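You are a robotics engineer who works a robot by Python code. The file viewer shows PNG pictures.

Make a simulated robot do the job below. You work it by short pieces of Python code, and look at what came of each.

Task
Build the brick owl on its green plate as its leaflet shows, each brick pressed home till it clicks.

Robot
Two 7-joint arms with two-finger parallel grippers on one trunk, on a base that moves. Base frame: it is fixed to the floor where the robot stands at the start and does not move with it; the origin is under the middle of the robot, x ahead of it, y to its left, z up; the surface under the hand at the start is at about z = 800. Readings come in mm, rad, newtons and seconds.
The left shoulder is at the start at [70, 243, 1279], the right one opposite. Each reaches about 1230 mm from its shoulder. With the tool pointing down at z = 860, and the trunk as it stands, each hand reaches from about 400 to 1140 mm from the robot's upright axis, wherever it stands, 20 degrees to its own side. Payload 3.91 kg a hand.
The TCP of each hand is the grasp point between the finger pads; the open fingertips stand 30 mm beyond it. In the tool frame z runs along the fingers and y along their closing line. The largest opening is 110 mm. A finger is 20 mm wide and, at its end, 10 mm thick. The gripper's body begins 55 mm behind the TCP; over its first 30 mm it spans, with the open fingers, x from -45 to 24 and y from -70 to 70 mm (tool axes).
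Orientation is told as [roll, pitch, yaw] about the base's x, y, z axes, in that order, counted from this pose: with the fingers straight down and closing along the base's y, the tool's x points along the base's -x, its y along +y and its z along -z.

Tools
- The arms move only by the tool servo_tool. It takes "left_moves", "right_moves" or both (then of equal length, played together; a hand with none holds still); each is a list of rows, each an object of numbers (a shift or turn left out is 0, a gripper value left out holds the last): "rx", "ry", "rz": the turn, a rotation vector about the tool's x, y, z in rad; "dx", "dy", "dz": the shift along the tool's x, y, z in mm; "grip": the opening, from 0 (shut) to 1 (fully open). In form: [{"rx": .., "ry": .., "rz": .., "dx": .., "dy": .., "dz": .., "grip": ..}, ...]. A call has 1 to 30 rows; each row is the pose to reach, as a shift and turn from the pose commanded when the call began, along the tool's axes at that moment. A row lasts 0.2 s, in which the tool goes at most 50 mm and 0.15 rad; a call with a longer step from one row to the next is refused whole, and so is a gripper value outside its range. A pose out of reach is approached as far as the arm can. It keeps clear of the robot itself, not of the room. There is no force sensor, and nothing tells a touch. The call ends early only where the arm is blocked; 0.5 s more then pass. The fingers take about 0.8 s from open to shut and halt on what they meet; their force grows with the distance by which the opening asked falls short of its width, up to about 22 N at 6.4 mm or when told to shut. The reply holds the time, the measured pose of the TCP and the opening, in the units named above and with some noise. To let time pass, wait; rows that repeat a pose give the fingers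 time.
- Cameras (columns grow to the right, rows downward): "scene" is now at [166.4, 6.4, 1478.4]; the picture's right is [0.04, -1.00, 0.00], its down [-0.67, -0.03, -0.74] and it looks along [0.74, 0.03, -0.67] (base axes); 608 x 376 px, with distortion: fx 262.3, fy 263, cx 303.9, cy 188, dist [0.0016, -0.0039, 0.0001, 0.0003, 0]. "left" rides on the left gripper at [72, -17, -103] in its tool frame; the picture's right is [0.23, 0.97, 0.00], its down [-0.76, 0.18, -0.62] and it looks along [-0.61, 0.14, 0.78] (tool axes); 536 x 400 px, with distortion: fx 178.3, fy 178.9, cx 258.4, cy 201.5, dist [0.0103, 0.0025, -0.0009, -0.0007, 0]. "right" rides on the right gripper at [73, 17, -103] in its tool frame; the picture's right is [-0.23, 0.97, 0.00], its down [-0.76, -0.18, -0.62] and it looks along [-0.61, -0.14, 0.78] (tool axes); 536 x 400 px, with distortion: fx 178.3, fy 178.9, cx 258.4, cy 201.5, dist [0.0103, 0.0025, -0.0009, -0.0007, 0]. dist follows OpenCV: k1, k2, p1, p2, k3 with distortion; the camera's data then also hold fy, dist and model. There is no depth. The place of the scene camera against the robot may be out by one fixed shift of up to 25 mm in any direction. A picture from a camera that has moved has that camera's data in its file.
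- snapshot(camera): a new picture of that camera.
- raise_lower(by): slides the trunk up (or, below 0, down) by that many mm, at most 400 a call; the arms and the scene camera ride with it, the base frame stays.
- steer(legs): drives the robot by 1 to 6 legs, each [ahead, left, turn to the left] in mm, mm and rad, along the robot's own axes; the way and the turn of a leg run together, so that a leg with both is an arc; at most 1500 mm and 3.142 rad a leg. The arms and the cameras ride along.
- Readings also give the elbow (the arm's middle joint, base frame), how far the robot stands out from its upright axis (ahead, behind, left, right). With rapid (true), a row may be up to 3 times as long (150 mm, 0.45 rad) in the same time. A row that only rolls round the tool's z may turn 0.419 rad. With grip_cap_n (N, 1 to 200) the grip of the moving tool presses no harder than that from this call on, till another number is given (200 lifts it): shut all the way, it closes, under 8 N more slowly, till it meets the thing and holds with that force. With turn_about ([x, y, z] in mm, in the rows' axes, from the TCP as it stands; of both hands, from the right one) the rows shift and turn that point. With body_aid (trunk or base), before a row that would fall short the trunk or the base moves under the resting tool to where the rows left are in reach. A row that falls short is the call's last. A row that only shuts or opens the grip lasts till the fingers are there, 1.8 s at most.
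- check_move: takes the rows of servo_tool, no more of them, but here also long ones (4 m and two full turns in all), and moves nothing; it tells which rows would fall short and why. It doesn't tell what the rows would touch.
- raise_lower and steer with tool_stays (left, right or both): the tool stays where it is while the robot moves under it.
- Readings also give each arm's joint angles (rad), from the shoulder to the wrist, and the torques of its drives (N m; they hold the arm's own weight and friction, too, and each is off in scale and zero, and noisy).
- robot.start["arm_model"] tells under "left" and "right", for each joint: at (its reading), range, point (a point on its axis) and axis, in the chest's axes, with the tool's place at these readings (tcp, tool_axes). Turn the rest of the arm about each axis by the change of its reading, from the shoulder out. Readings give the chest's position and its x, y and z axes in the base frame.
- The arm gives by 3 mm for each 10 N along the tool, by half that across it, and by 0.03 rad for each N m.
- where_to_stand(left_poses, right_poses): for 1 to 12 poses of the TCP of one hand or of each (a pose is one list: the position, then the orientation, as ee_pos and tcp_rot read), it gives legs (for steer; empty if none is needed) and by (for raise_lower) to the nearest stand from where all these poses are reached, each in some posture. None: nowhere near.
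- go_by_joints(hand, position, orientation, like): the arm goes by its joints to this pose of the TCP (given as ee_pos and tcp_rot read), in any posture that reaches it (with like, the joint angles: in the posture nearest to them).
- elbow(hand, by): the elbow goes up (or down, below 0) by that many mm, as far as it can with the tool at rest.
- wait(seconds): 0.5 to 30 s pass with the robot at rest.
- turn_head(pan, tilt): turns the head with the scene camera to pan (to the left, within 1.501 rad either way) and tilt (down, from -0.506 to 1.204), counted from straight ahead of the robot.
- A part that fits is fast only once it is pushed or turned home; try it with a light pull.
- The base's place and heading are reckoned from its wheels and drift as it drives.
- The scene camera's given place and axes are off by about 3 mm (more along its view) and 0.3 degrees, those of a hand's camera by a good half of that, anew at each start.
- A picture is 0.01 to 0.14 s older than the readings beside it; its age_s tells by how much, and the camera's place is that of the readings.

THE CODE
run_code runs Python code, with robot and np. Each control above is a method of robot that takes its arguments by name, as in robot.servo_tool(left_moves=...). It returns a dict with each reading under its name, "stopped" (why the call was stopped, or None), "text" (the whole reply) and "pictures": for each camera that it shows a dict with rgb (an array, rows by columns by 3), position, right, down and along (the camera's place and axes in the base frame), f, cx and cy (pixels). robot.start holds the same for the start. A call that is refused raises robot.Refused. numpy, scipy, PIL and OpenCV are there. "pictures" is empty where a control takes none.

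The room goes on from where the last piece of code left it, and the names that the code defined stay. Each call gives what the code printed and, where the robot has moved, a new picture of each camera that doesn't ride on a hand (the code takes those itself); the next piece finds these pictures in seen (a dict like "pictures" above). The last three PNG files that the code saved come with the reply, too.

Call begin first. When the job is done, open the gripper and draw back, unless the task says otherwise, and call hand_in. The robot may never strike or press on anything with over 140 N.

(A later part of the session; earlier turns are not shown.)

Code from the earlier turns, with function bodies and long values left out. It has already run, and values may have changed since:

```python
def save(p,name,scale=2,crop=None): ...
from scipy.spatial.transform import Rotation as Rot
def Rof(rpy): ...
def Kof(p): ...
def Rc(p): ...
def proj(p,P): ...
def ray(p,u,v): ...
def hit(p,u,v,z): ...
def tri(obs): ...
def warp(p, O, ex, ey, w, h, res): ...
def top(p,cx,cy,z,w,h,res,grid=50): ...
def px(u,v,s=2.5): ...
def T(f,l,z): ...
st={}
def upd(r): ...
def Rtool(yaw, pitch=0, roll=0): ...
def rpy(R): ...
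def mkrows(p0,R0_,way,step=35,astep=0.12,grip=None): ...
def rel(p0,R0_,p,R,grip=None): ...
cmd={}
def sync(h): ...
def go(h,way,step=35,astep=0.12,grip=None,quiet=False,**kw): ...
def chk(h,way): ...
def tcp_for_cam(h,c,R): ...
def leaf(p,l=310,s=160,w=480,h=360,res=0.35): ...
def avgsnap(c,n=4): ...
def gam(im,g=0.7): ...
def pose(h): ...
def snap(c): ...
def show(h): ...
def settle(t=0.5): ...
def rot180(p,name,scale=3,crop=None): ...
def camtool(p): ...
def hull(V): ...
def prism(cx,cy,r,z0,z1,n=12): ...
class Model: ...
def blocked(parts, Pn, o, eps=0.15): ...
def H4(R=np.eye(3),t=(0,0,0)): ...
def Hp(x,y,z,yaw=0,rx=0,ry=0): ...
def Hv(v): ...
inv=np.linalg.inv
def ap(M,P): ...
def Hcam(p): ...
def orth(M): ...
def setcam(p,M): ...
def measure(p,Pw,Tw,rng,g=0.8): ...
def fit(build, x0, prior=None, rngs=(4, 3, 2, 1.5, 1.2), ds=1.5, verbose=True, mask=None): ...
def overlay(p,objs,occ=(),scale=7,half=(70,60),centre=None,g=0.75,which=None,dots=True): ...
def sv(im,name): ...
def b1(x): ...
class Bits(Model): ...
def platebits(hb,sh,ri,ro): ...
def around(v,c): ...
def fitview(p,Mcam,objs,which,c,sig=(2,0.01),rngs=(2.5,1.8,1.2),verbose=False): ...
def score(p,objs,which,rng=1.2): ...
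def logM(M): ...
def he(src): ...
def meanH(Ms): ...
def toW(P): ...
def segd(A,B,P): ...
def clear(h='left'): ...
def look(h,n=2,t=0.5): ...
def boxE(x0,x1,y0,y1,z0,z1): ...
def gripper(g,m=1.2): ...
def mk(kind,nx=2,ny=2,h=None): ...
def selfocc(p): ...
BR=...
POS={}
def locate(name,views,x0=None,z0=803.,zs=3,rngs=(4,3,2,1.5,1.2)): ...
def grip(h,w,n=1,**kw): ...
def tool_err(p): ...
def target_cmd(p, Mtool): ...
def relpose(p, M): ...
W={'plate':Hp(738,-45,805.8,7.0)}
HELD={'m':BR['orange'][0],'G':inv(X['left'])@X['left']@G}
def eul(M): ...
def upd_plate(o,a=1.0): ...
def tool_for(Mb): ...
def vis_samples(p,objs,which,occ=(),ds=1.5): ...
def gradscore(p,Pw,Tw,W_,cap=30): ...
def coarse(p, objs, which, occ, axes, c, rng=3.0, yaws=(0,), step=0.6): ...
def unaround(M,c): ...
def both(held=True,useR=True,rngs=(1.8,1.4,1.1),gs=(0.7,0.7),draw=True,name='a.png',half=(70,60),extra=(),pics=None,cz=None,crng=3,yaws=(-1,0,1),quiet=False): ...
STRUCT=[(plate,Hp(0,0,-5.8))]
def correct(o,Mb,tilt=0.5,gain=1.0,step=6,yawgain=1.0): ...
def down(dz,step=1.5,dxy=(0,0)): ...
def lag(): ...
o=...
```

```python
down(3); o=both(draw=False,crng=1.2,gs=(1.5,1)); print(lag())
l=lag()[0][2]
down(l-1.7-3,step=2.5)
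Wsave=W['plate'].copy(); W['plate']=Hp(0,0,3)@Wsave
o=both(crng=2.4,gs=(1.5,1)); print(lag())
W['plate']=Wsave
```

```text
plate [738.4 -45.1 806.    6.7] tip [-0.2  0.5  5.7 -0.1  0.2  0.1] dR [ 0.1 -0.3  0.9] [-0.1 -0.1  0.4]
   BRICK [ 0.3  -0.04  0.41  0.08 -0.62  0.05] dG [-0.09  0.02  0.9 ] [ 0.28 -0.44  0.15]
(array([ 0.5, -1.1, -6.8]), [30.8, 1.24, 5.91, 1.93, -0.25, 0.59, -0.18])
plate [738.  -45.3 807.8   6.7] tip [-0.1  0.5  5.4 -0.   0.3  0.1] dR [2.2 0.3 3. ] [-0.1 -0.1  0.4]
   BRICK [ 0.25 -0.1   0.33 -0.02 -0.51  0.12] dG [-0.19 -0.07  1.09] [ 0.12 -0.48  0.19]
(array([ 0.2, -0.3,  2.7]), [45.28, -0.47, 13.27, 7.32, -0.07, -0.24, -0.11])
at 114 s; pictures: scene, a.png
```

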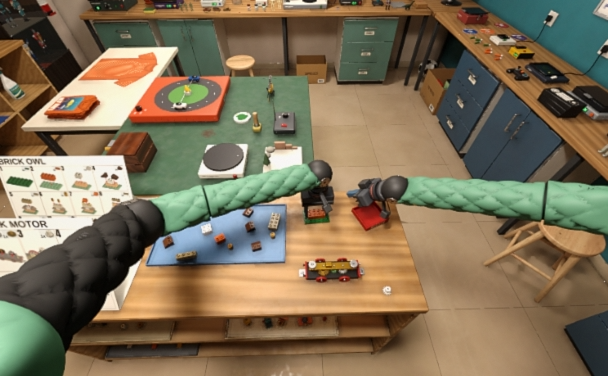

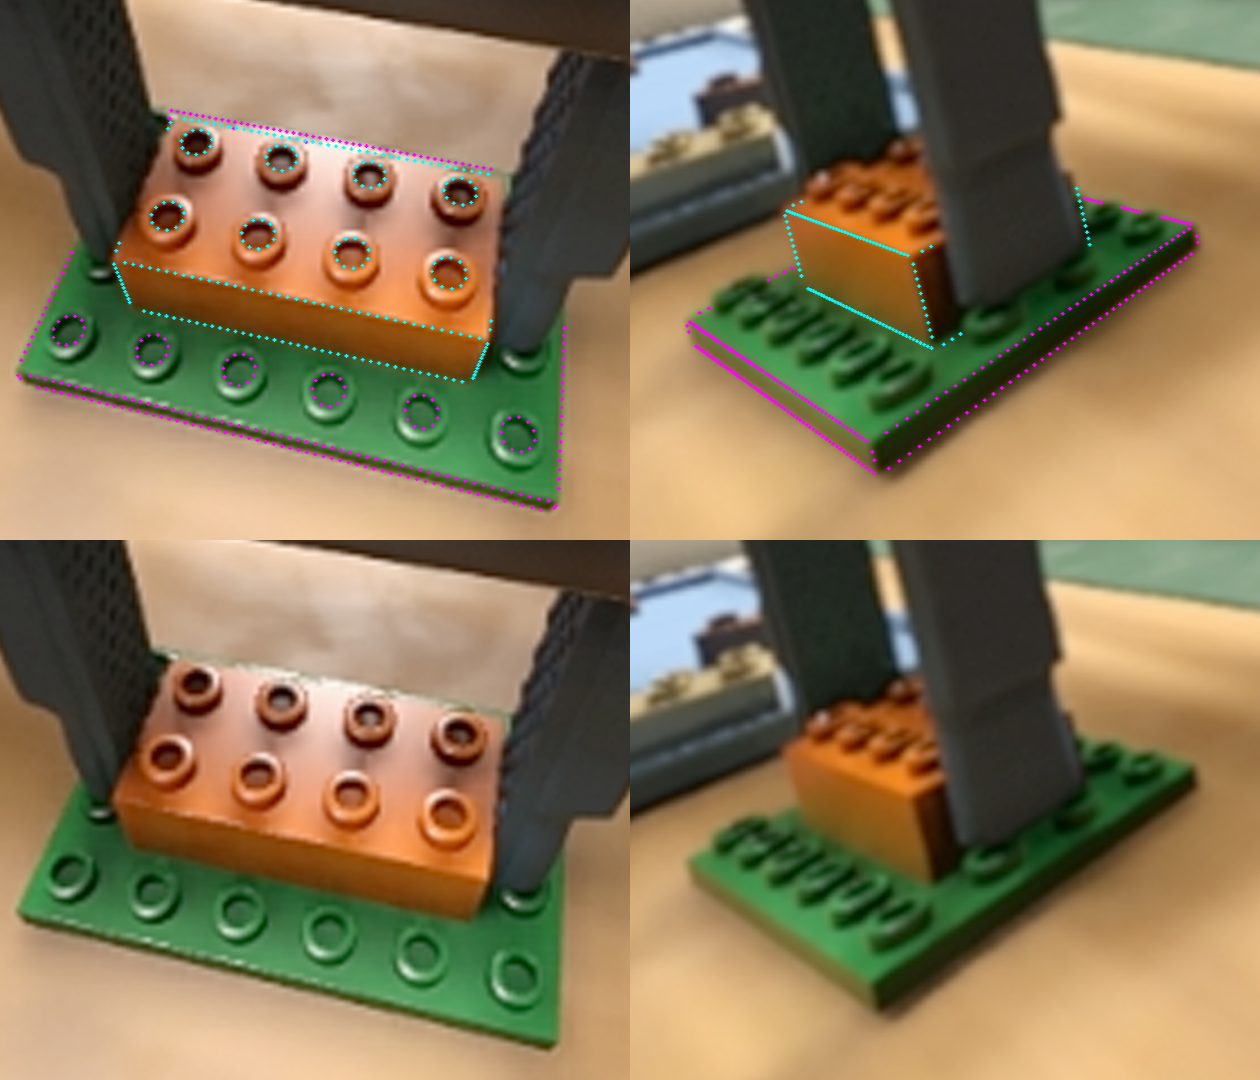

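```python
down(-5,step=2.5)
W['plate']=Hp(0,0,6.5)@Wsave
o=both(crng=3,gs=(1.5,1)); print(lag())
W['plate']=Wsave
```

```text
plate [738.4 -44.3 812.    6.7] tip [-0.1  0.5  5.5 -0.1  0.3  0.1] dR [ 2.  -0.1  2. ] [-0.1 -0.1  0.4]
   BRICK [ 0.19  0.04  0.41  0.17 -0.54  0.22] dG [-0.21  0.04  1.05] [ 0.36 -0.47  0.29]
(array([-0.1, -1.9,  2.9]), [46.32, -1.16, 14.51, 7.94, -0.18, -0.34, -0.18])
at 115 s; pictures: scene, a.png
```

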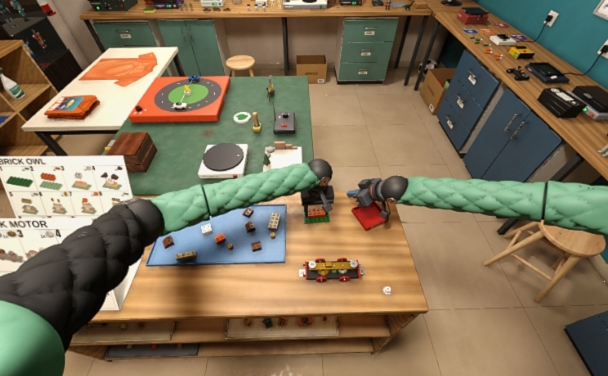

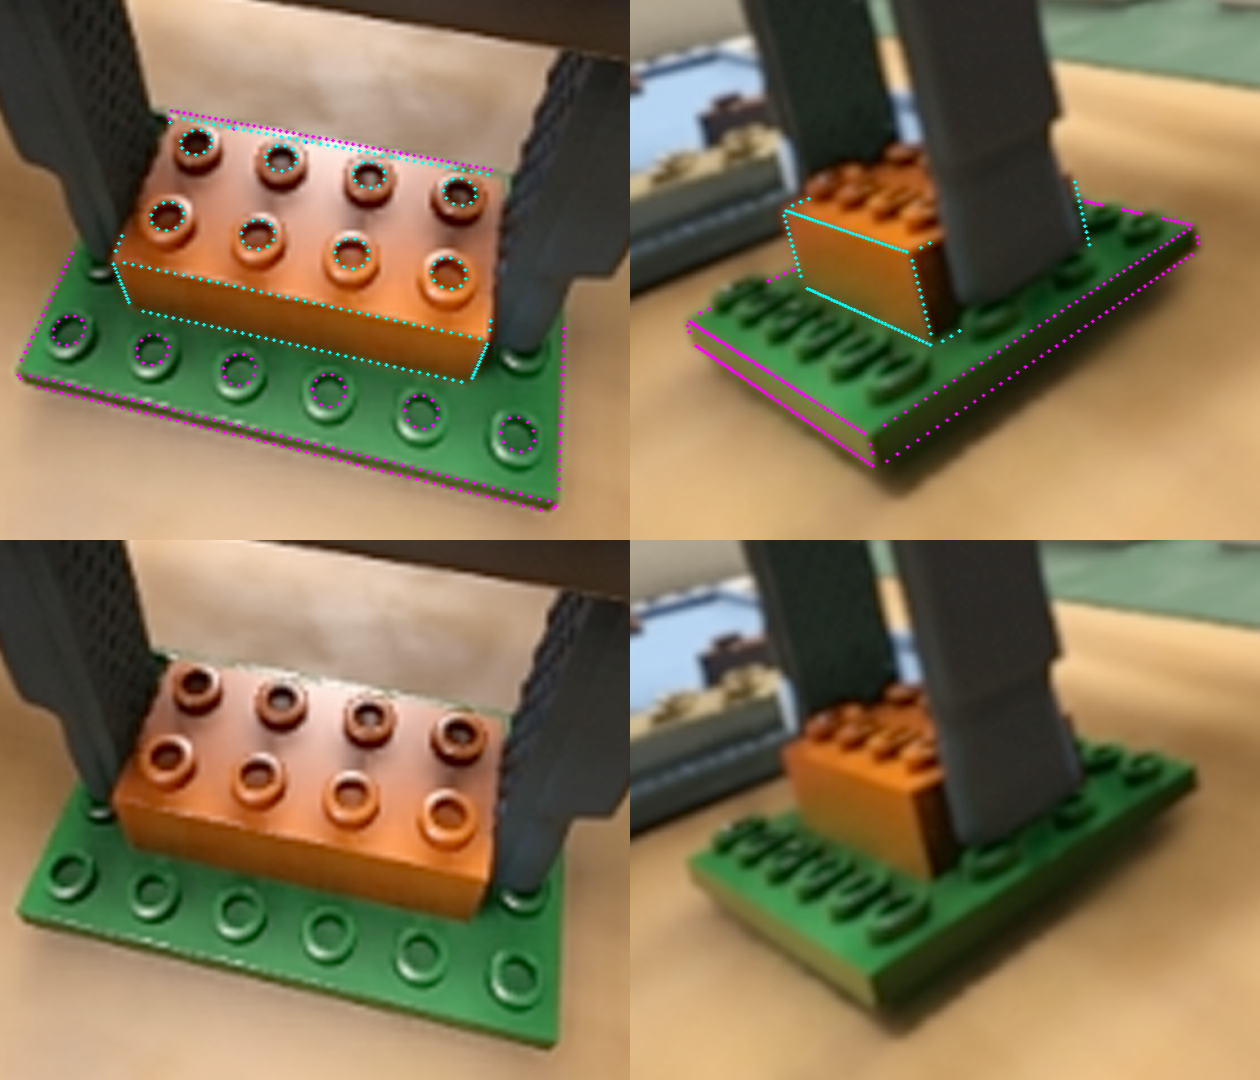

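```python
down(7.5,step=2); settle(); print(lag())
grip('left',80); down(-25,step=8)
STRUCT.append((BR['orange'][0],Hp(0,0,0.2)))
o=both(held=False,draw=False); upd_plate(o)
def hover(name,gyaw,off,open_,safe=925,dz=26):
    # gyaw: tool yaw relative to the brick (deg); off: grasp point in the brick's frame (x,y,tip height)
    p,R=cmd['left']; x=POS[name]; Mb=Hp(*x); g=ap(Mb,[off[0],off[1],off[2]+30]); Rg=Rtool(x[3]+gyaw)
    y0=np.degrees(rpy(R)[2]); y1=x[3]+gyaw
    zs=max(safe,p[2])
    go('left',[([p[0],p[1],zs],R)],quiet=True)
    way=[(np.array([p[0],p[1],zs])*(1-a)+a*np.array([g[0],g[1],min(zs,925)]),Rtool(y0+(y1-y0)*a)) for a in (0.25,0.5,0.75,1)]
    for w in way:
        go('left',[w],grip=open_/110,quiet=True)
        c=clear()
        if min(c.values())<25: print('CLOSE',c); return None
    go('left',[(g+[0,0,dz],Rg)],step=20); print(clear())
    p=look('left'); x=locate(name,[p],x0=x[[0,1,3]],z0=804,zs=0.7,rngs=(3,2,1.5,1.2))
    HELD.update(name=name,gyaw=gyaw,off=off,m=BR[name][0],hp=p)
    sv(overlay(p,[(BR[name][0],Hp(*x))],selfocc(p),scale=5,half=(90,65)),'a.png')
    return p
def fitheld(p,G,sig=(0.7,0.7)):
    def b(x): return [(p,[(HELD['m'],Hcam(p)@G@Hv(x))],[0],selfocc(p))]
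    x=fit(b,np.zeros(6),prior=lambda x:np.r_[x[:3]/sig[0],x[3:]/np.radians(sig[1])]*2,rngs=(2,1.5,1.2),verbose=False); return G@Hv(x),x
def take(lift=60):
    name,gyaw,off,p=HELD['name'],HELD['gyaw'],HELD['off'],HELD['hp']; x=POS[name];m=HELD['m']
    pos,R=target_cmd(p,H4(Rtool(x[3]+gyaw),ap(Hp(*x),[off[0],off[1],off[2]+30])))
    go('left',[(pos+[0,0,5],R)],step=8,quiet=True)
    pa=look('left'); xa_=locate(name,[pa],x0=x[[0,1,3]],z0=804,zs=0.7,rngs=(2.5,1.8,1.2))
    pos,R=target_cmd(pa,H4(Rtool(xa_[3]+gyaw),ap(Hp(*xa_),[off[0],off[1],off[2]+30])))
    go('left',[(pos,R)],step=3,quiet=True)
    grip('left',0); show('left')
    pb_=look('left'); xb_=locate(name,[pb_],x0=xa_[[0,1,3]],z0=804,zs=0.7,rngs=(2.5,1.8,1.2)); print('in hand',relpose(pb_,Hp(*xb_)))
    G=inv(Hcam(pb_))@Hp(*xb_)
    go('left',[(pos+[0,0,8],R)],step=4,quiet=True); go('left',[(pos+[0,0,lift],R)],step=18,quiet=True)
    pc=look('left'); G2,dx=fitheld(pc,G); print('after lift',dx[:3].round(2),np.degrees(dx[3:]).round(2),'grip',pc['grip'])
    HELD['G']=G
    sv(np.hstack([overlay(pb_,[(m,Hp(*xb_))],selfocc(pb_),scale=5,half=(60,50)),overlay(pc,[(m,Hcam(pc)@G)],selfocc(pc),scale=5,half=(60,50))]),'b.png')
hover('white',0,(0,0,7),50)
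```

```text
(array([ 1.5, -0.9,  0.3]), [43.74, -0.8, 13.92, 8.14, -0.14, -0.05, 0.02])
plate [738.9 -45.5 806.8   6.6] tip [-0.6  1.4 29.3  0.1  0.2  0.2] dR [1.9 0.6 1.7] [-0.1 -0.1  0.4]
left pos [668.3 349.6 866.2] rot [ 0.23 -0.06 23.72] grip 49.5 elb [ 309.  672. 1214.] q [ 0.78  0.98 -1.27  1.79  1.06 -1.3   1.23] | cmd-meas [1.8 0.3 1.2] [-0.23 -0.04  0.03]
{'fore': 44, 'hand': 151, 'cam': 229}
white [670.1 349.6 803.3  23.6]
at 128 s; pictures: scene, a.png
```

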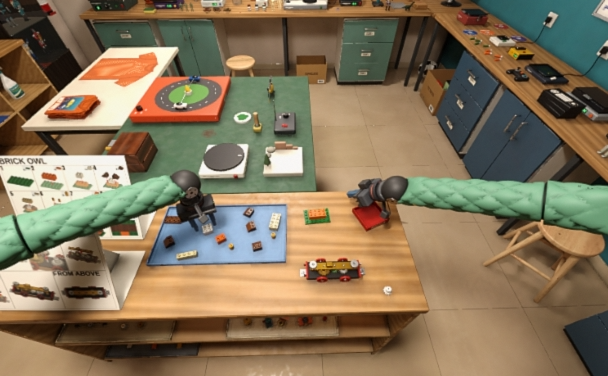

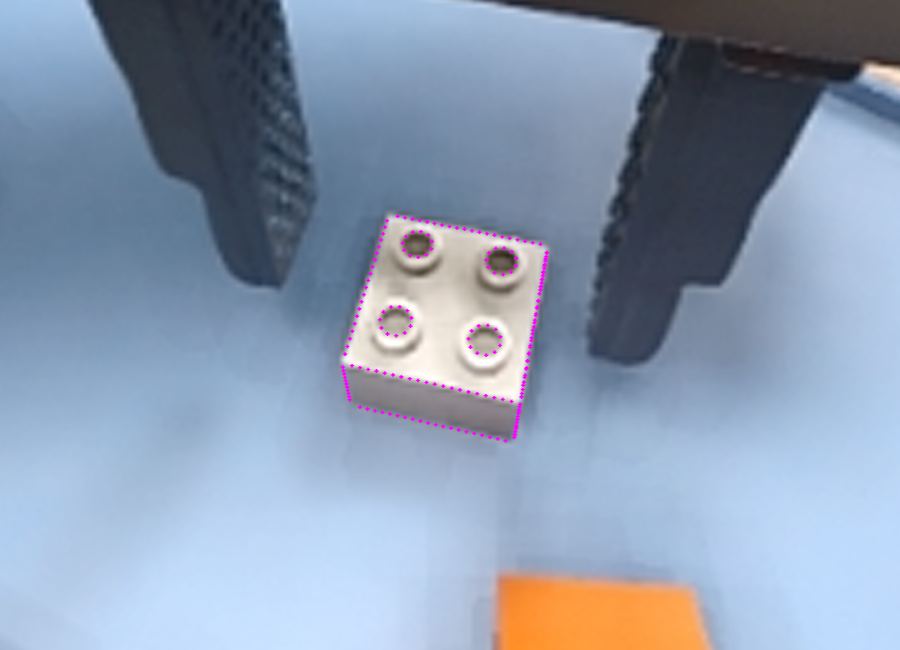

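```python
take()
def carry(Mb,h=14,safe=None):
    Mt=tool_for(Hp(0,0,h)@Mb); p,R=cmd['left']
    zs=safe or max(Mt[2,3]+35,915)
    y0=np.degrees(rpy(R)[2]); y1=np.degrees(rpy(Mt[:3,:3])[2])
    if y0>110: y0-=360
    if y1>110: y1-=360
    go('left',[([p[0],p[1],zs],R)],quiet=True)
    a0=np.array([p[0],p[1],zs]);a1=np.array([Mt[0,3],Mt[1,3],zs])
    go('left',[(a0*(1-a)+a1*a,Rtool(y0+(y1-y0)*a)) for a in (0.25,0.5,0.75,1)],step=30,quiet=True)
    go('left',[(Mt[:3,3],Mt[:3,:3])],step=12)
def align(Mb,hs=(8,6.5),tol=0.4,n=3):
    o=both(draw=False); upd_plate(o)
    correct(o,Hp(0,0,hs[0])@Mb); o=both(draw=False,crng=1.8)
    for k in range(n):
        correct(o,Hp(0,0,hs[1])@Mb,tilt=0.3); o=both(crng=1.8)
        e=eul(inv(Mb)@o['brick'])
        if np.abs(e[:2]).max()<tol and abs(e[5])<0.6: break
    print('error in target frame',e.round(2),lag()); return o
Mb=Hp(0,0,19.4)
carry(Mb); o=align(Mb)
```

```text
white [670.3 350.5 803.8  23.7]
left pos [669.9 350.9 840.6] rot [-0.4   0.11 23.66] grip 30.8 elb [ 310.  666. 1201.] q [ 0.75  0.96 -1.27  1.75  1.04 -1.26  1.21] | cmd-meas [ 2.2 -0.5  0.8] [-0.02 -0.05  0.04]
white [670.4 349.9 804.7  22.9]
in hand [ 0.01 -0.51 -6.15  0.36 -0.08 -0.74]
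after lift [0.07 0.02 0.06] [ 0.   -0.49 -0.08] grip 30.8
left pos [739.2 -42.6 873.1] rot [-0.17  0.11  7.45] grip 30.8 elb [ 489.  393. 1129.] q [ 0.92  0.35 -1.38  1.52  0.96 -1.48  1.26] | cmd-meas [-0.4 -2.2  2.2] [-0.18 -0.06 -0.08]
plate [738.5 -45.3 805.5   6.6] tip [ 0.   2.2 37.8 -0.1  0.2  0.8] dR [-0.  -0.1  0.2] [-0. -0.  0.]
   BRICK [-0.11  1.68 32.1   0.12 -0.27  0.19] dG [-0.12  0.01  0.42] [-0.09 -0.37  0.08]
plate [738.3 -44.8 805.8   6.6] tip [-0.   0.6 32.2 -0.1  0.2  0.8] dR [ 0.   0.2 -0.2] [-0.  -0.1 -0. ]
   BRICK [-0.16  0.14 26.53  0.16 -0.25  0.28] dG [-0.14  0.03  0.45] [-0.05 -0.33  0.18]
plate [738.8 -45.9 806.1   6.5] tip [-0.  -0.2 31.7  0.   0.2  0.4] dR [ 0.   0.1 -0.1] [-0.  -0.1 -0. ]
   BRICK [-0.18 -0.69 25.99  0.32 -0.24 -0.18] dG [-0.12  0.02  0.39] [-0.04 -0.39  0.17]
plate [738.4 -45.7 805.4   6.5] tip [ 0.1  0.8 31.1 -0.5  0.3  0.3] dR [ 0.2  0.5 -0.3] [-0.  -0.2  0. ]
   BRICK [-0.1   0.28 25.66 -0.22 -0.13 -0.18] dG [-0.21 -0.01  0.66] [-0.11 -0.38  0.21]
error in target frame [-0.1   0.28  6.26 -0.22 -0.13 -0.18] (array([ 0.5, -1.5,  3.5]), [46.55, 0.06, 14.19, 8.76, -0.17, -0.21, -0.3])
at 146 s; pictures: scene, b.png, a.png
```

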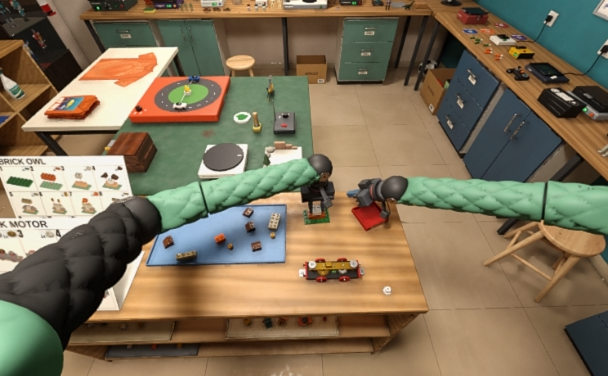

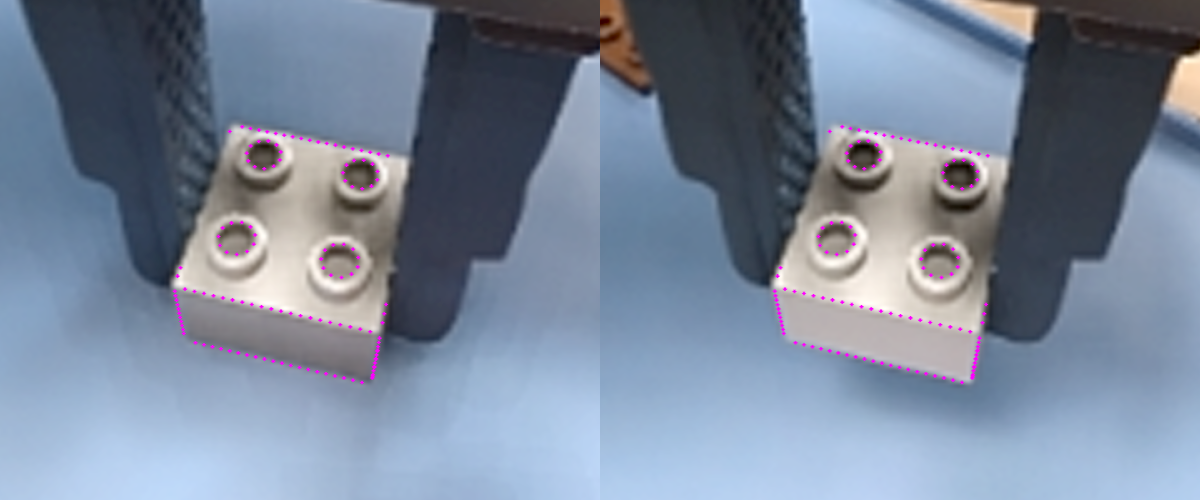

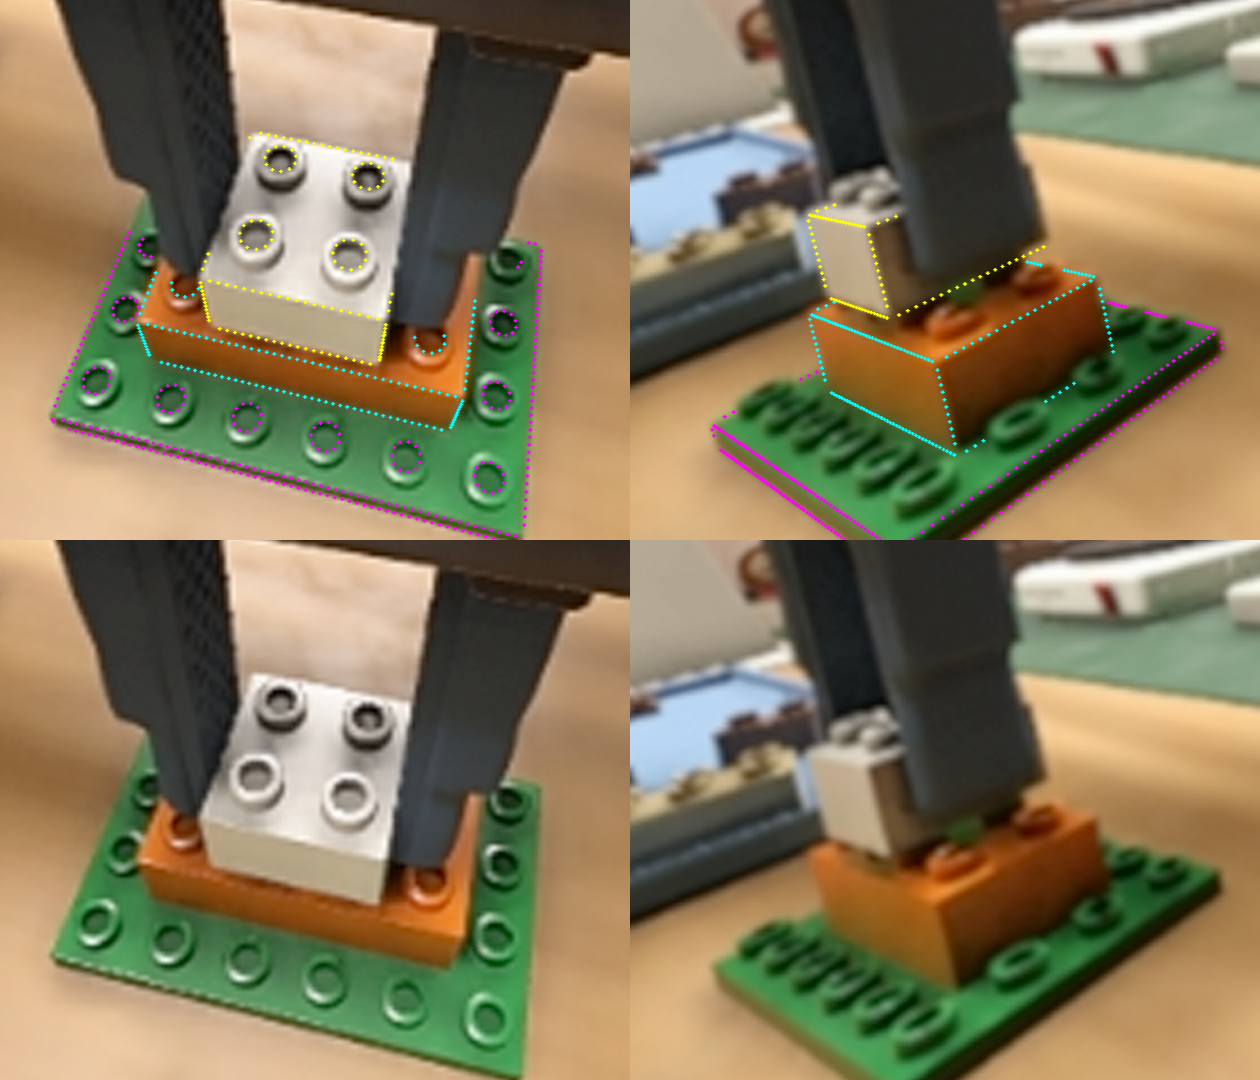

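```python
def press(o,Mb,maxover=12,extra=2.5,stepz=2.5,maxoff=1.0):
    z0=eul(inv(Mb)@o['brick'])[2]; c0=cmd['left'][0][2]; HELD['zfree']=c0-z0   # commanded z at which the brick is home without force
    correct(o,Hp(0,0,3.5)@Mb,tilt=0,step=1.5,gain=1.0,yawgain=0.5)
    done=False
    while True:
        o=both(crng=1.8,gs=(1.5,1),quiet=True); e=eul(inv(Mb)@o['brick']); over=HELD['zfree']+e[2]-cmd['left'][0][2]
        print('brick',e.round(2),'overtravel %.1f'%over,'dG',o['x'][12:15].round(1),np.degrees(o['x'][15:18]).round(1),'plate',eul(o['plate'])[[0,1,5]].round(1))
        if done: return o
        if e[2]<0.9: done=True; down(extra); continue
        if over>maxover or np.abs(e[:2]).max()>maxoff or np.abs(e[3:5]).max()>3: print('NOT HOME'); return o
        down(stepz)
def pulltest(Mb,h=5):
    p,R=cmd['left']; go('left',[([p[0],p[1],HELD['zfree']+h],R)],step=2.5,quiet=True)
    Ws=W['plate'].copy(); W['plate']=Hp(0,0,h-1.5)@Ws
    o=both(crng=3,gs=(1.5,1),name='b.png'); W['plate']=Ws
    print('pull test: brick in target frame',eul(inv(Mb)@o['brick']).round(2))
    go('left',[([p[0],p[1],HELD['zfree']-0.5],R)],step=2,quiet=True); settle()
    return o
o=press(o,Mb)
```

```text
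brick [-0.02  0.06  3.89 -0.08 -0.24  0.35] overtravel 0.4 dG [-0.2  0.   0.6] [ 0.  -0.5  0.3] plate [739.  -45.6   6.2]
brick [ 0.01  0.05  3.5  -0.15 -0.28  0.36] overtravel 2.5 dG [-0.1  0.   0.5] [-0.  -0.5  0.3] plate [738.4 -46.    6.2]
brick [ 0.09  0.1   2.81 -0.07 -0.19  0.33] overtravel 4.3 dG [-0.1  0.   0.5] [ 0.1 -0.6  0.3] plate [738.5 -45.8   6.2]
brick [-0.05  0.09  0.31 -0.16  0.07  0.47] overtravel 4.3 dG [-0.2  0.   0.4] [-0.  -0.3  0.4] plate [738.9 -45.3   6.2]
brick [-0.02  0.06  0.09  0.09  0.09  0.44] overtravel 6.6 dG [-0.2  0.1  0.5] [ 0.1 -0.3  0.5] plate [739.  -45.2   6.2]
at 154 s; pictures: scene, a.png
```

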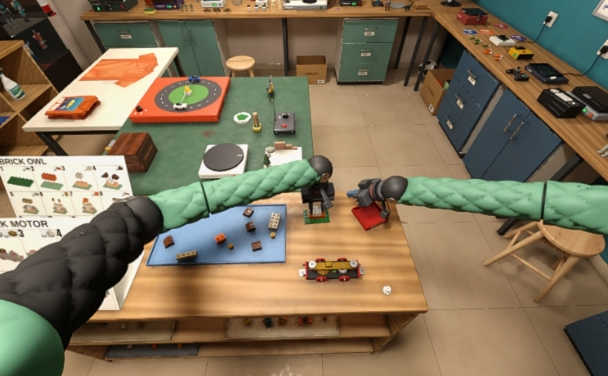

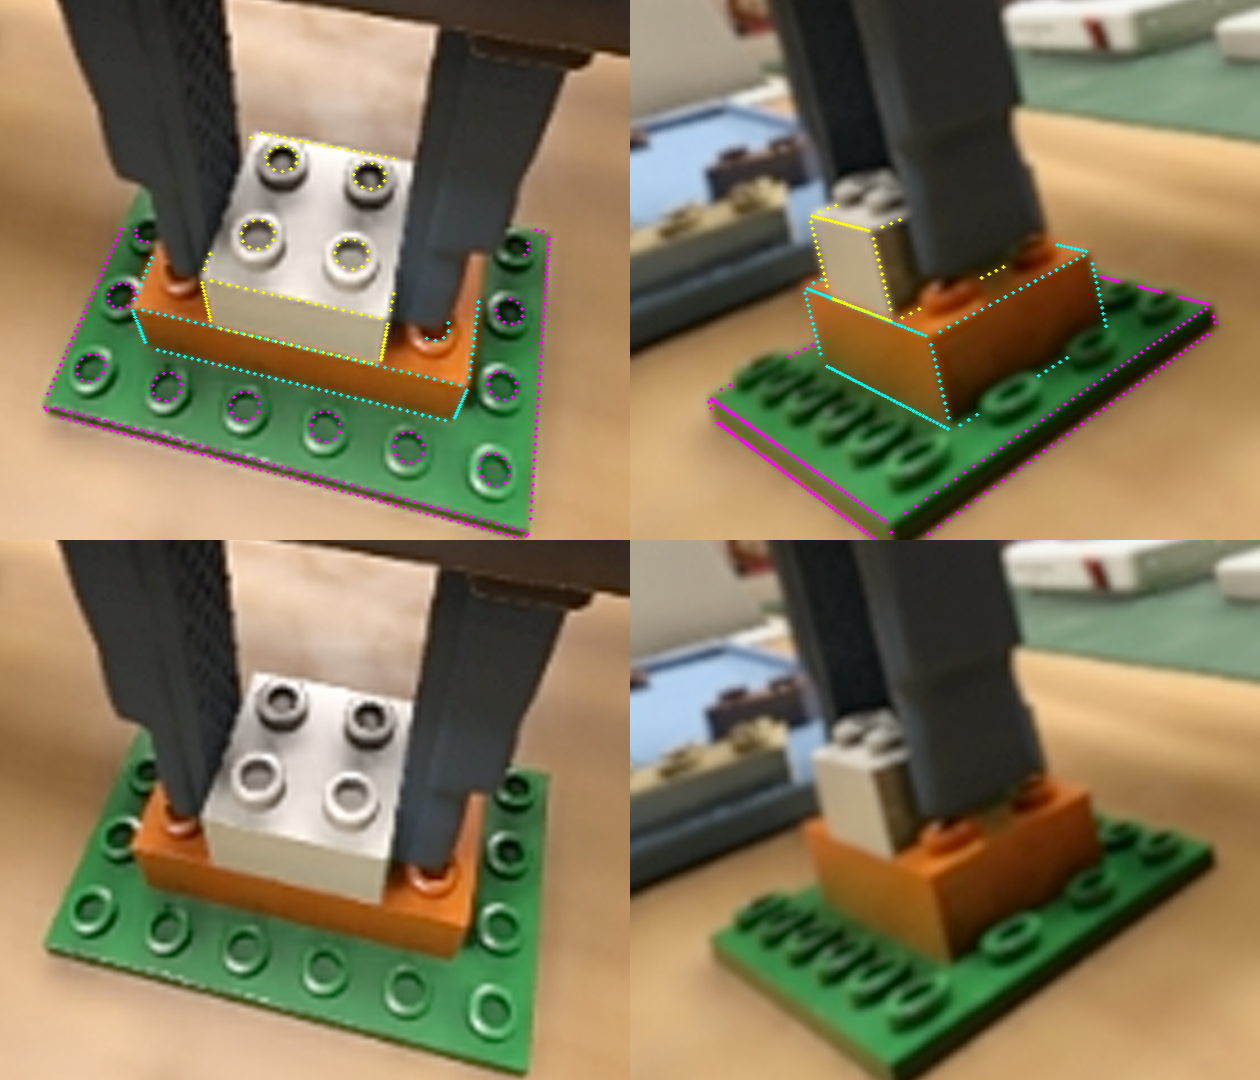

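```python
def release(Mb,open_,up=30):
    grip('left',open_); down(-up,step=6)
    STRUCT.append((HELD['m'],Mb))
    o=both(held=False,draw=False); upd_plate(o); return o
pulltest(Mb); release(Mb,46)
hover('sB',0,(4.5,0,4.5),46)
```

```text
plate [738.9 -44.6 811.2   6.3] tip [ 0.2  0.5 25.4 -0.3  0.5  0.7] dR [-0.7  0.2 -2. ] [-0.1 -0.   0.3]
   BRICK [-0.06  0.03 19.63  0.11  0.09  0.36] dG [-0.21  0.04  0.38] [ 0.02 -0.28  0.36]
pull test: brick in target frame [-0.06  0.03  0.23  0.11  0.09  0.36]
plate [738.5 -45.3 805.8   6.6] tip [ 0.  -0.6 54.9 -0.3  0.4  0.3] dR [-0.  0.  0.] [0. 0. 0.]
left pos [685.4 194.6 861. ] rot [  0.11   0.4  -67.38] grip 45.6 elb [ 416.  593. 1213.] q [ 0.99  0.77 -1.55  1.77  1.07 -1.29 -0.11] | cmd-meas [ 0.1 -2.3  3. ] [-0.41 -0.05  0.05]
{'fore': 88, 'hand': 303, 'cam': 288}
sB [683.7 197.5 802.9 -67.6]
at 168 s; pictures: scene, b.png, a.png
```

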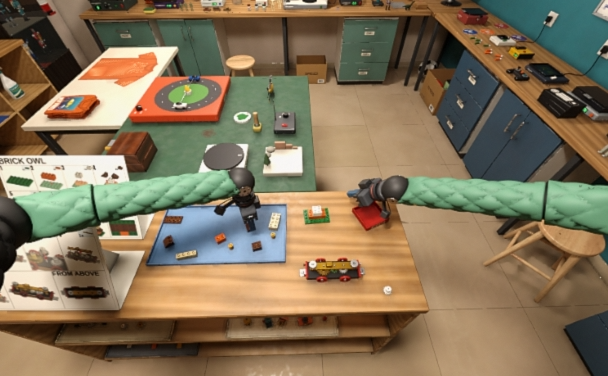

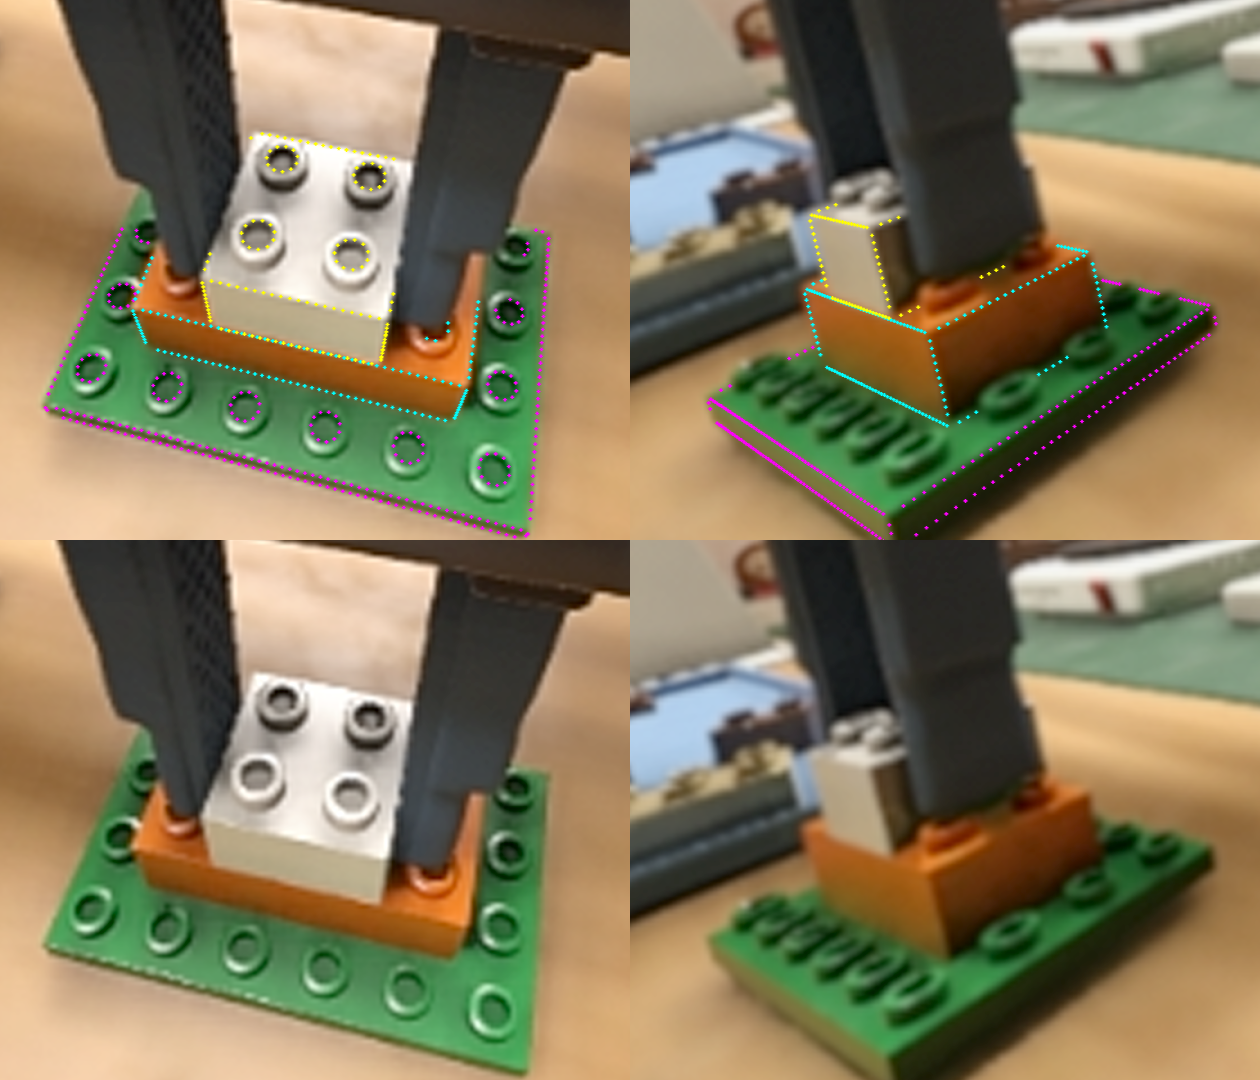

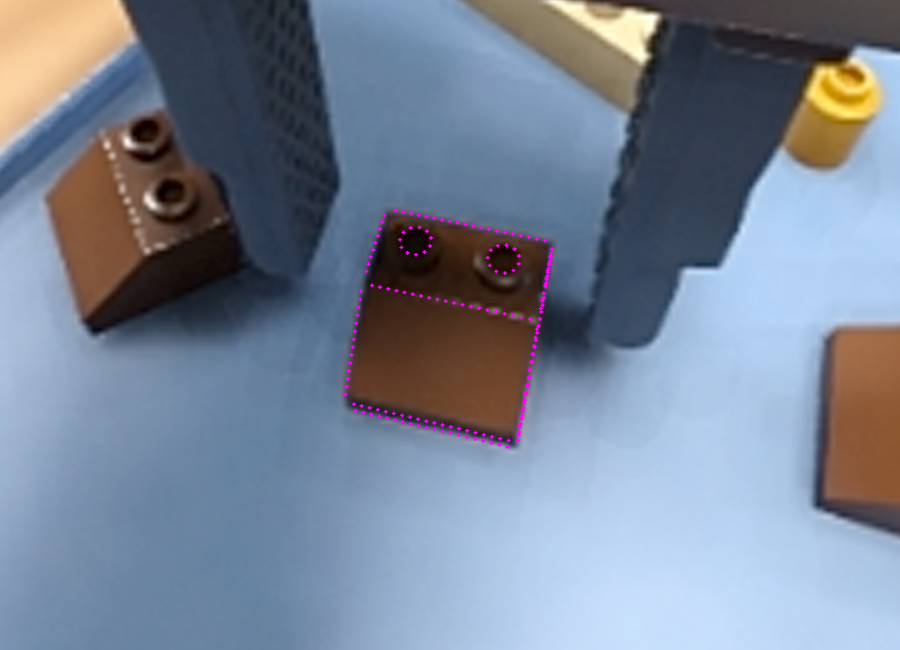

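```python
take()
Mb=Hp(0,32,19.4,-90)
carry(Hp(0,3,0)@Mb,h=26)
o=both()
```

```text
sB [684.8 197.  802.7 -67.3]
left pos [684.9 194.1 838.4] rot [  0.17  -0.06 -67.38] grip 30.8 elb [ 417.  587. 1201.] q [ 0.97  0.76 -1.56  1.73  1.05 -1.25 -0.12] | cmd-meas [ 0.9 -1.8  1. ] [-0.28  0.08 -0.05]
sB [682.9 197.6 803.9 -67.3]
in hand [-4.06 -0.41 -3.45 -0.18  0.09  0.13]
after lift [ 0.04  0.05 -0.07] [-0.03  0.09  0.01] grip 30.8
left pos [733.1 -14.  881.4] rot [ -0.     0.06 -83.48] grip 30.8 elb [ 519.  428. 1196.] q [ 1.08  0.42 -1.58  1.57  1.1  -1.36 -0.25] | cmd-meas [ 2.1 -0.5  3.3] [-0.13 -0.2  -0.05]
plate [738.1 -44.6 805.7   6.2] tip [ -1.1  30.5  45.5  -0.    0.1 -89.7] dR [ 0.  -0.1 -0.5] [-0.1 -0.2  0.3]
   BRICK [ -1.75  34.54  41.81  -0.17   0.56 -89.71] dG [ 0.07 -0.22 -0.3 ] [ 0.04  0.33 -0.15]
at 179 s; pictures: scene, b.png, a.png
```

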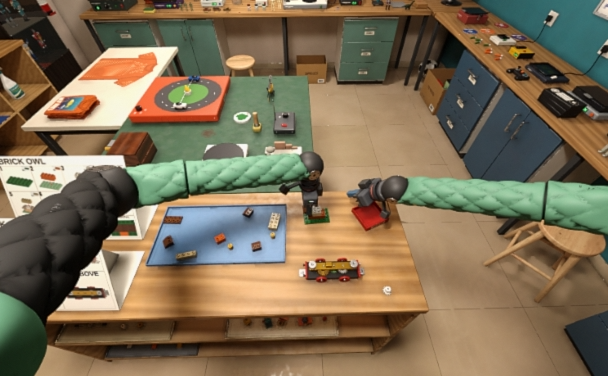

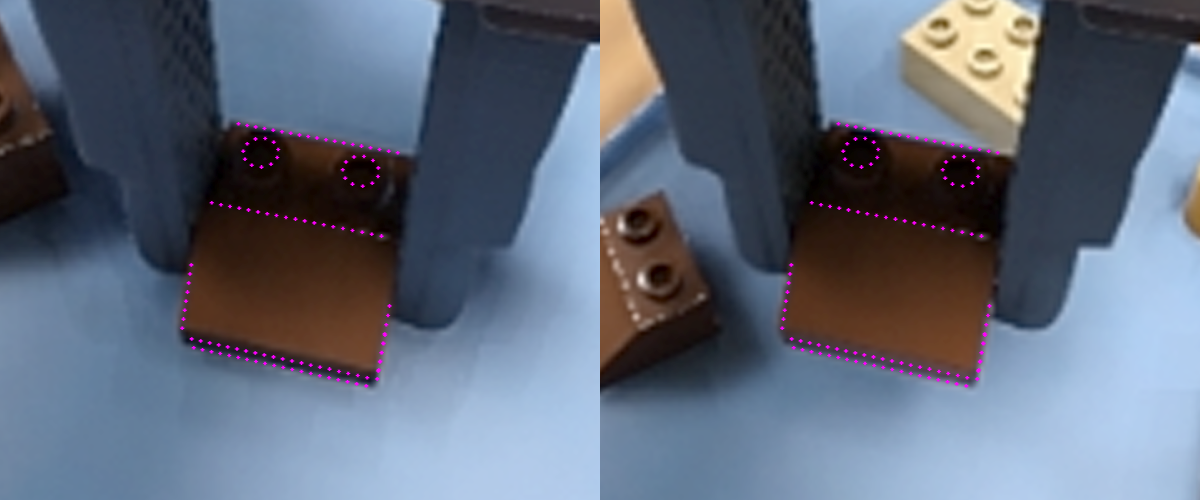

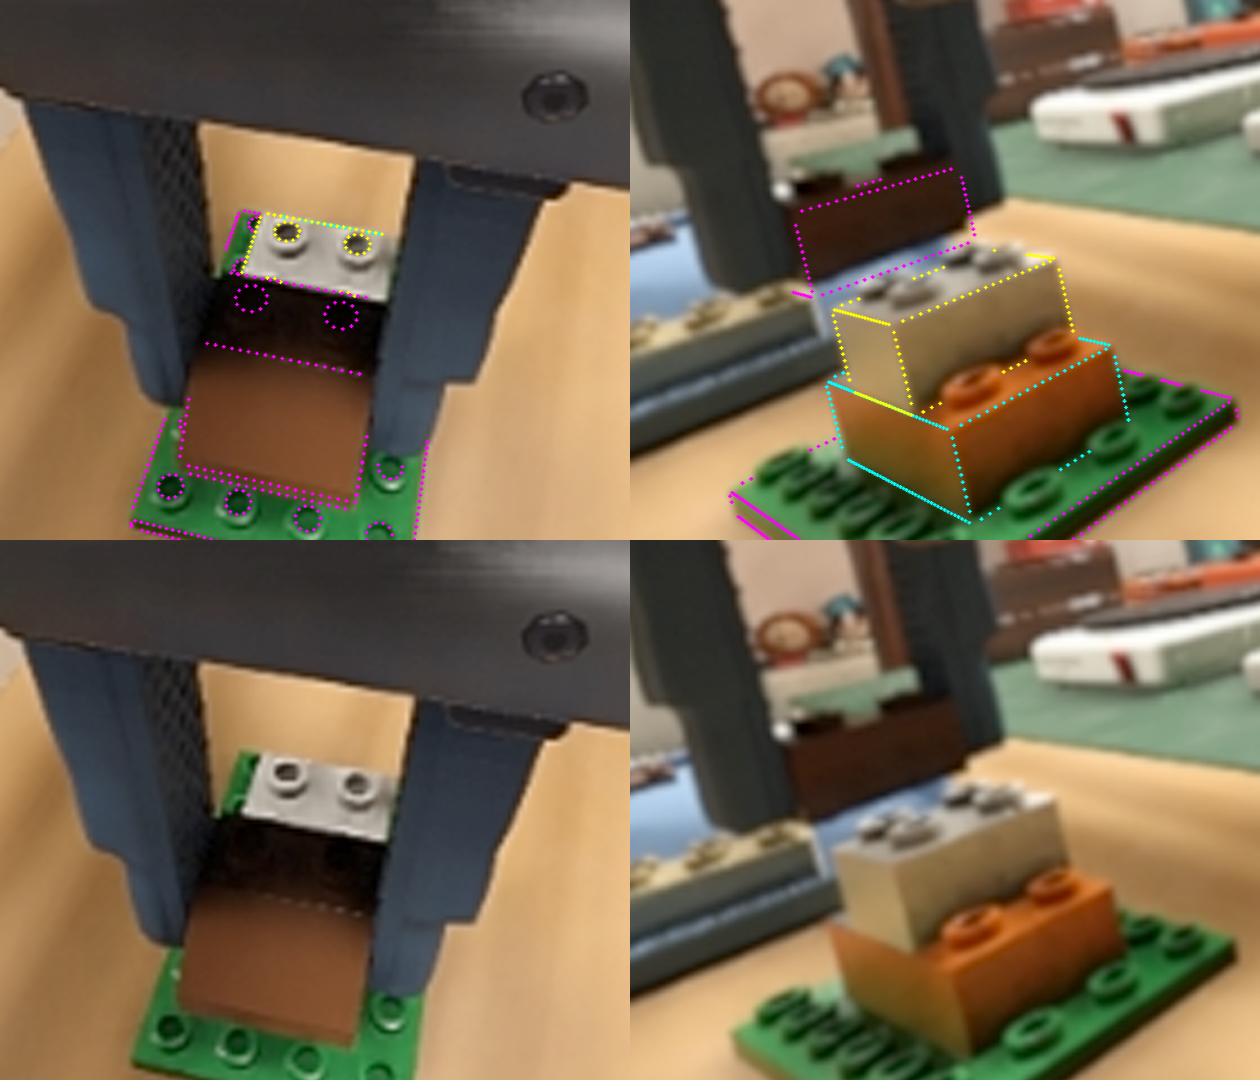

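```python
def align2(o,Mb,out=(0,0),h0=10,h=6.5,tol=0.35,n=4,bias=0.15):
    upd_plate(o); out=np.array(out,float); u=out/(np.linalg.norm(out)+1e-9)*bias
    z=eul(inv(Mb)@o['brick'])[2]
    correct(o,Hp(out[0],out[1],z)@Mb); 
    down(z-h0,step=4); o=both(draw=False,crng=1.8)
    for k in range(n):
        correct(o,Hp(u[0],u[1],h)@Mb,tilt=0.3,step=2,gain=1.0 if k==0 else 0.8,yawgain=0.8); o=both(crng=1.8)
        e=eul(inv(Hp(u[0],u[1],0)@Mb)@o['brick'])
        if np.abs(e[:2]).max()<tol and abs(e[5])<0.7: break
    print('error in target frame',e.round(2),lag()); return o
o=align2(o,Mb,out=(0,2))
```

```text
plate [739.  -45.6 804.9   6.2] tip [  0.9  30.8  33.1   0.4   0.1 -90.1] dR [ 0.1  0.2 -0.1] [-0.1 -0.1 -0. ]
   BRICK [  0.44  35.34  30.43   0.16   0.12 -89.83] dG [-0.45 -0.08  0.74] [-0.05 -0.06  0.16]
plate [738.6 -45.6 805.3   6.3] tip [  0.6  28.2  29.9   0.4   0.1 -90.2] dR [ 0.1  0.1 -0.1] [-0.1 -0.1 -0. ]
   BRICK [ -0.08  32.6   27.06   0.3    0.23 -90.02] dG [-0.37 -0.33  0.56] [0.04 0.05 0.02]
plate [737.9 -44.6 806.3   6.1] tip [  0.7  27.1  28.7  -0.2  -0.3 -90. ] dR [0.1 0.4 0.1] [-0.  -0.1  0.1]
   BRICK [  0.05  30.96  24.57  -0.39   0.39 -89.76] dG [ 0.19 -0.26 -0.65] [-0.01  0.6   0.14]
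plate [738.2 -45.5 805.7   6.2] tip [  0.8  28.3  30.3   0.3  -0.3 -90. ] dR [ 0.2  0.4 -0. ] [-0.2 -0.1  0.1]
   BRICK [  0.06  32.65  27.25   0.06  -0.11 -90.01] dG [-0.27 -0.32  0.38] [-0.09  0.09 -0.11]
plate [737.9 -45.6 805.4   6.1] tip [  0.8  28.5  29.6   0.3  -0.3 -90. ] dR [ 0.2  0.4 -0. ] [-0.2 -0.1  0.1]
   BRICK [  0.17  32.79  26.47  -0.01  -0.12 -90.04] dG [-0.29 -0.27  0.35] [-0.09  0.11 -0.16]
error in target frame [-0.64  0.17  7.07 -0.01 -0.12 -0.04] (array([ 1. , -0.7,  1.7]), [48.27, 0.32, 14.94, 7.51, -0.22, -0.06, -0.13])
at 188 s; pictures: scene, a.png
```

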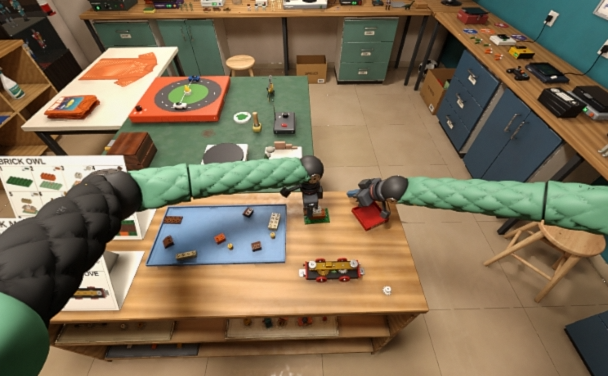

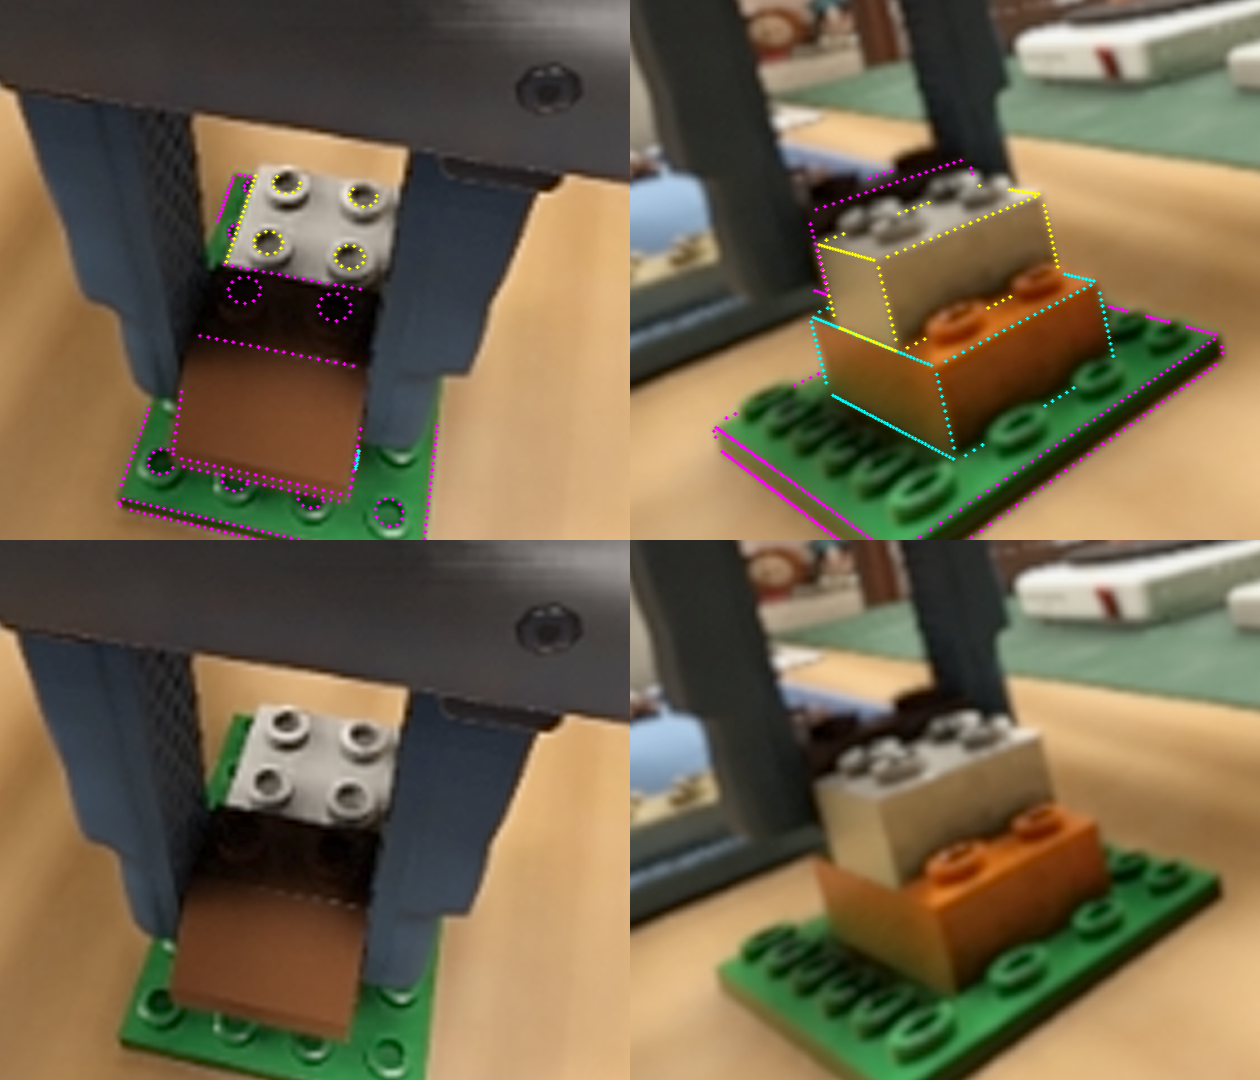

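```python
def press(o,Mb,maxover=10,extra=2.0,stepz=2.0,maxoff=1.3,gs=(0.5,1.5),lat=1.0):
    e=eul(inv(Mb)@o['brick']); c0=cmd['left'][0][2]; HELD['zfree']=c0-e[2]
    correct(o,Mb@Hp(e[0]*(1-lat),e[1]*(1-lat),3.5),tilt=0,step=1.5,gain=1.0,yawgain=0.5)
    return press_on(Mb,maxover,extra,stepz,maxoff,gs)
def press_on(Mb,maxover=10,extra=2.0,stepz=2.0,maxoff=1.3,gs=(0.5,1.5)):
    done=False
    while True:
        o=both(crng=1.8,gs=gs,quiet=True); e=eul(inv(Mb)@o['brick']); over=HELD['zfree']+e[2]-cmd['left'][0][2]
        print('brick',e.round(2),'overtravel %.1f'%over,'dG',o['x'][12:15].round(1),np.degrees(o['x'][15:18]).round(1),'plate',eul(o['plate'])[[0,1,5]].round(1),'tipz %.1f'%ap(o['tool'],[0,0,30])[2])
        if done: return o
        if e[2]<0.9: done=True; down(extra); continue
        if over>maxover or np.abs(e[:2]).max()>maxoff or np.abs(e[3:5]).max()>3: print('NOT HOME'); return o
        down(stepz)
o=both(pics=(o['pL'],o['pR']),gs=(0.2,0.5),draw=False)
o=press(o,Mb,lat=0.5,gs=(0.3,1.5))
```

```text
plate [738.  -45.7 805.2   6.2] tip [  0.8  28.5  29.7   0.3  -0.3 -90. ] dR [ 0.2  0.4 -0.1] [-0.2 -0.1  0.1]
   BRICK [  0.3   32.64  26.29   0.12  -0.25 -89.96] dG [-0.08 -0.12  0.04] [ 0.03 -0.02 -0.06]
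brick [ 0.28 -0.14  2.77  0.46  0.12  0.08] overtravel -0.7 dG [-0.1 -0.2  0. ] [ 0.3  0.3 -0.2] plate [738.8 -45.3   5.9] tipz 25.6
brick [ 0.34 -0.13  1.87  0.47  0.69 -0.03] overtravel 0.4 dG [-0.1 -0.2 -0.1] [ 0.4  0.9 -0.3] plate [738.3 -45.7   5.9] tipz 24.8
brick [ 0.24 -0.14  0.62  0.31  0.23  0.01] overtravel 1.1 dG [-0.1 -0.2 -0. ] [ 0.3  0.5 -0.2] plate [738.3 -45.4   5.9] tipz 23.5
brick [ 0.33 -0.08 -0.71  0.29  0.21 -0.12] overtravel 1.8 dG [-0.1 -0.2  0.1] [ 0.3  0.5 -0.4] plate [737.9 -45.1   5.9] tipz 22.1
at 195 s; pictures: scene, a.png
```

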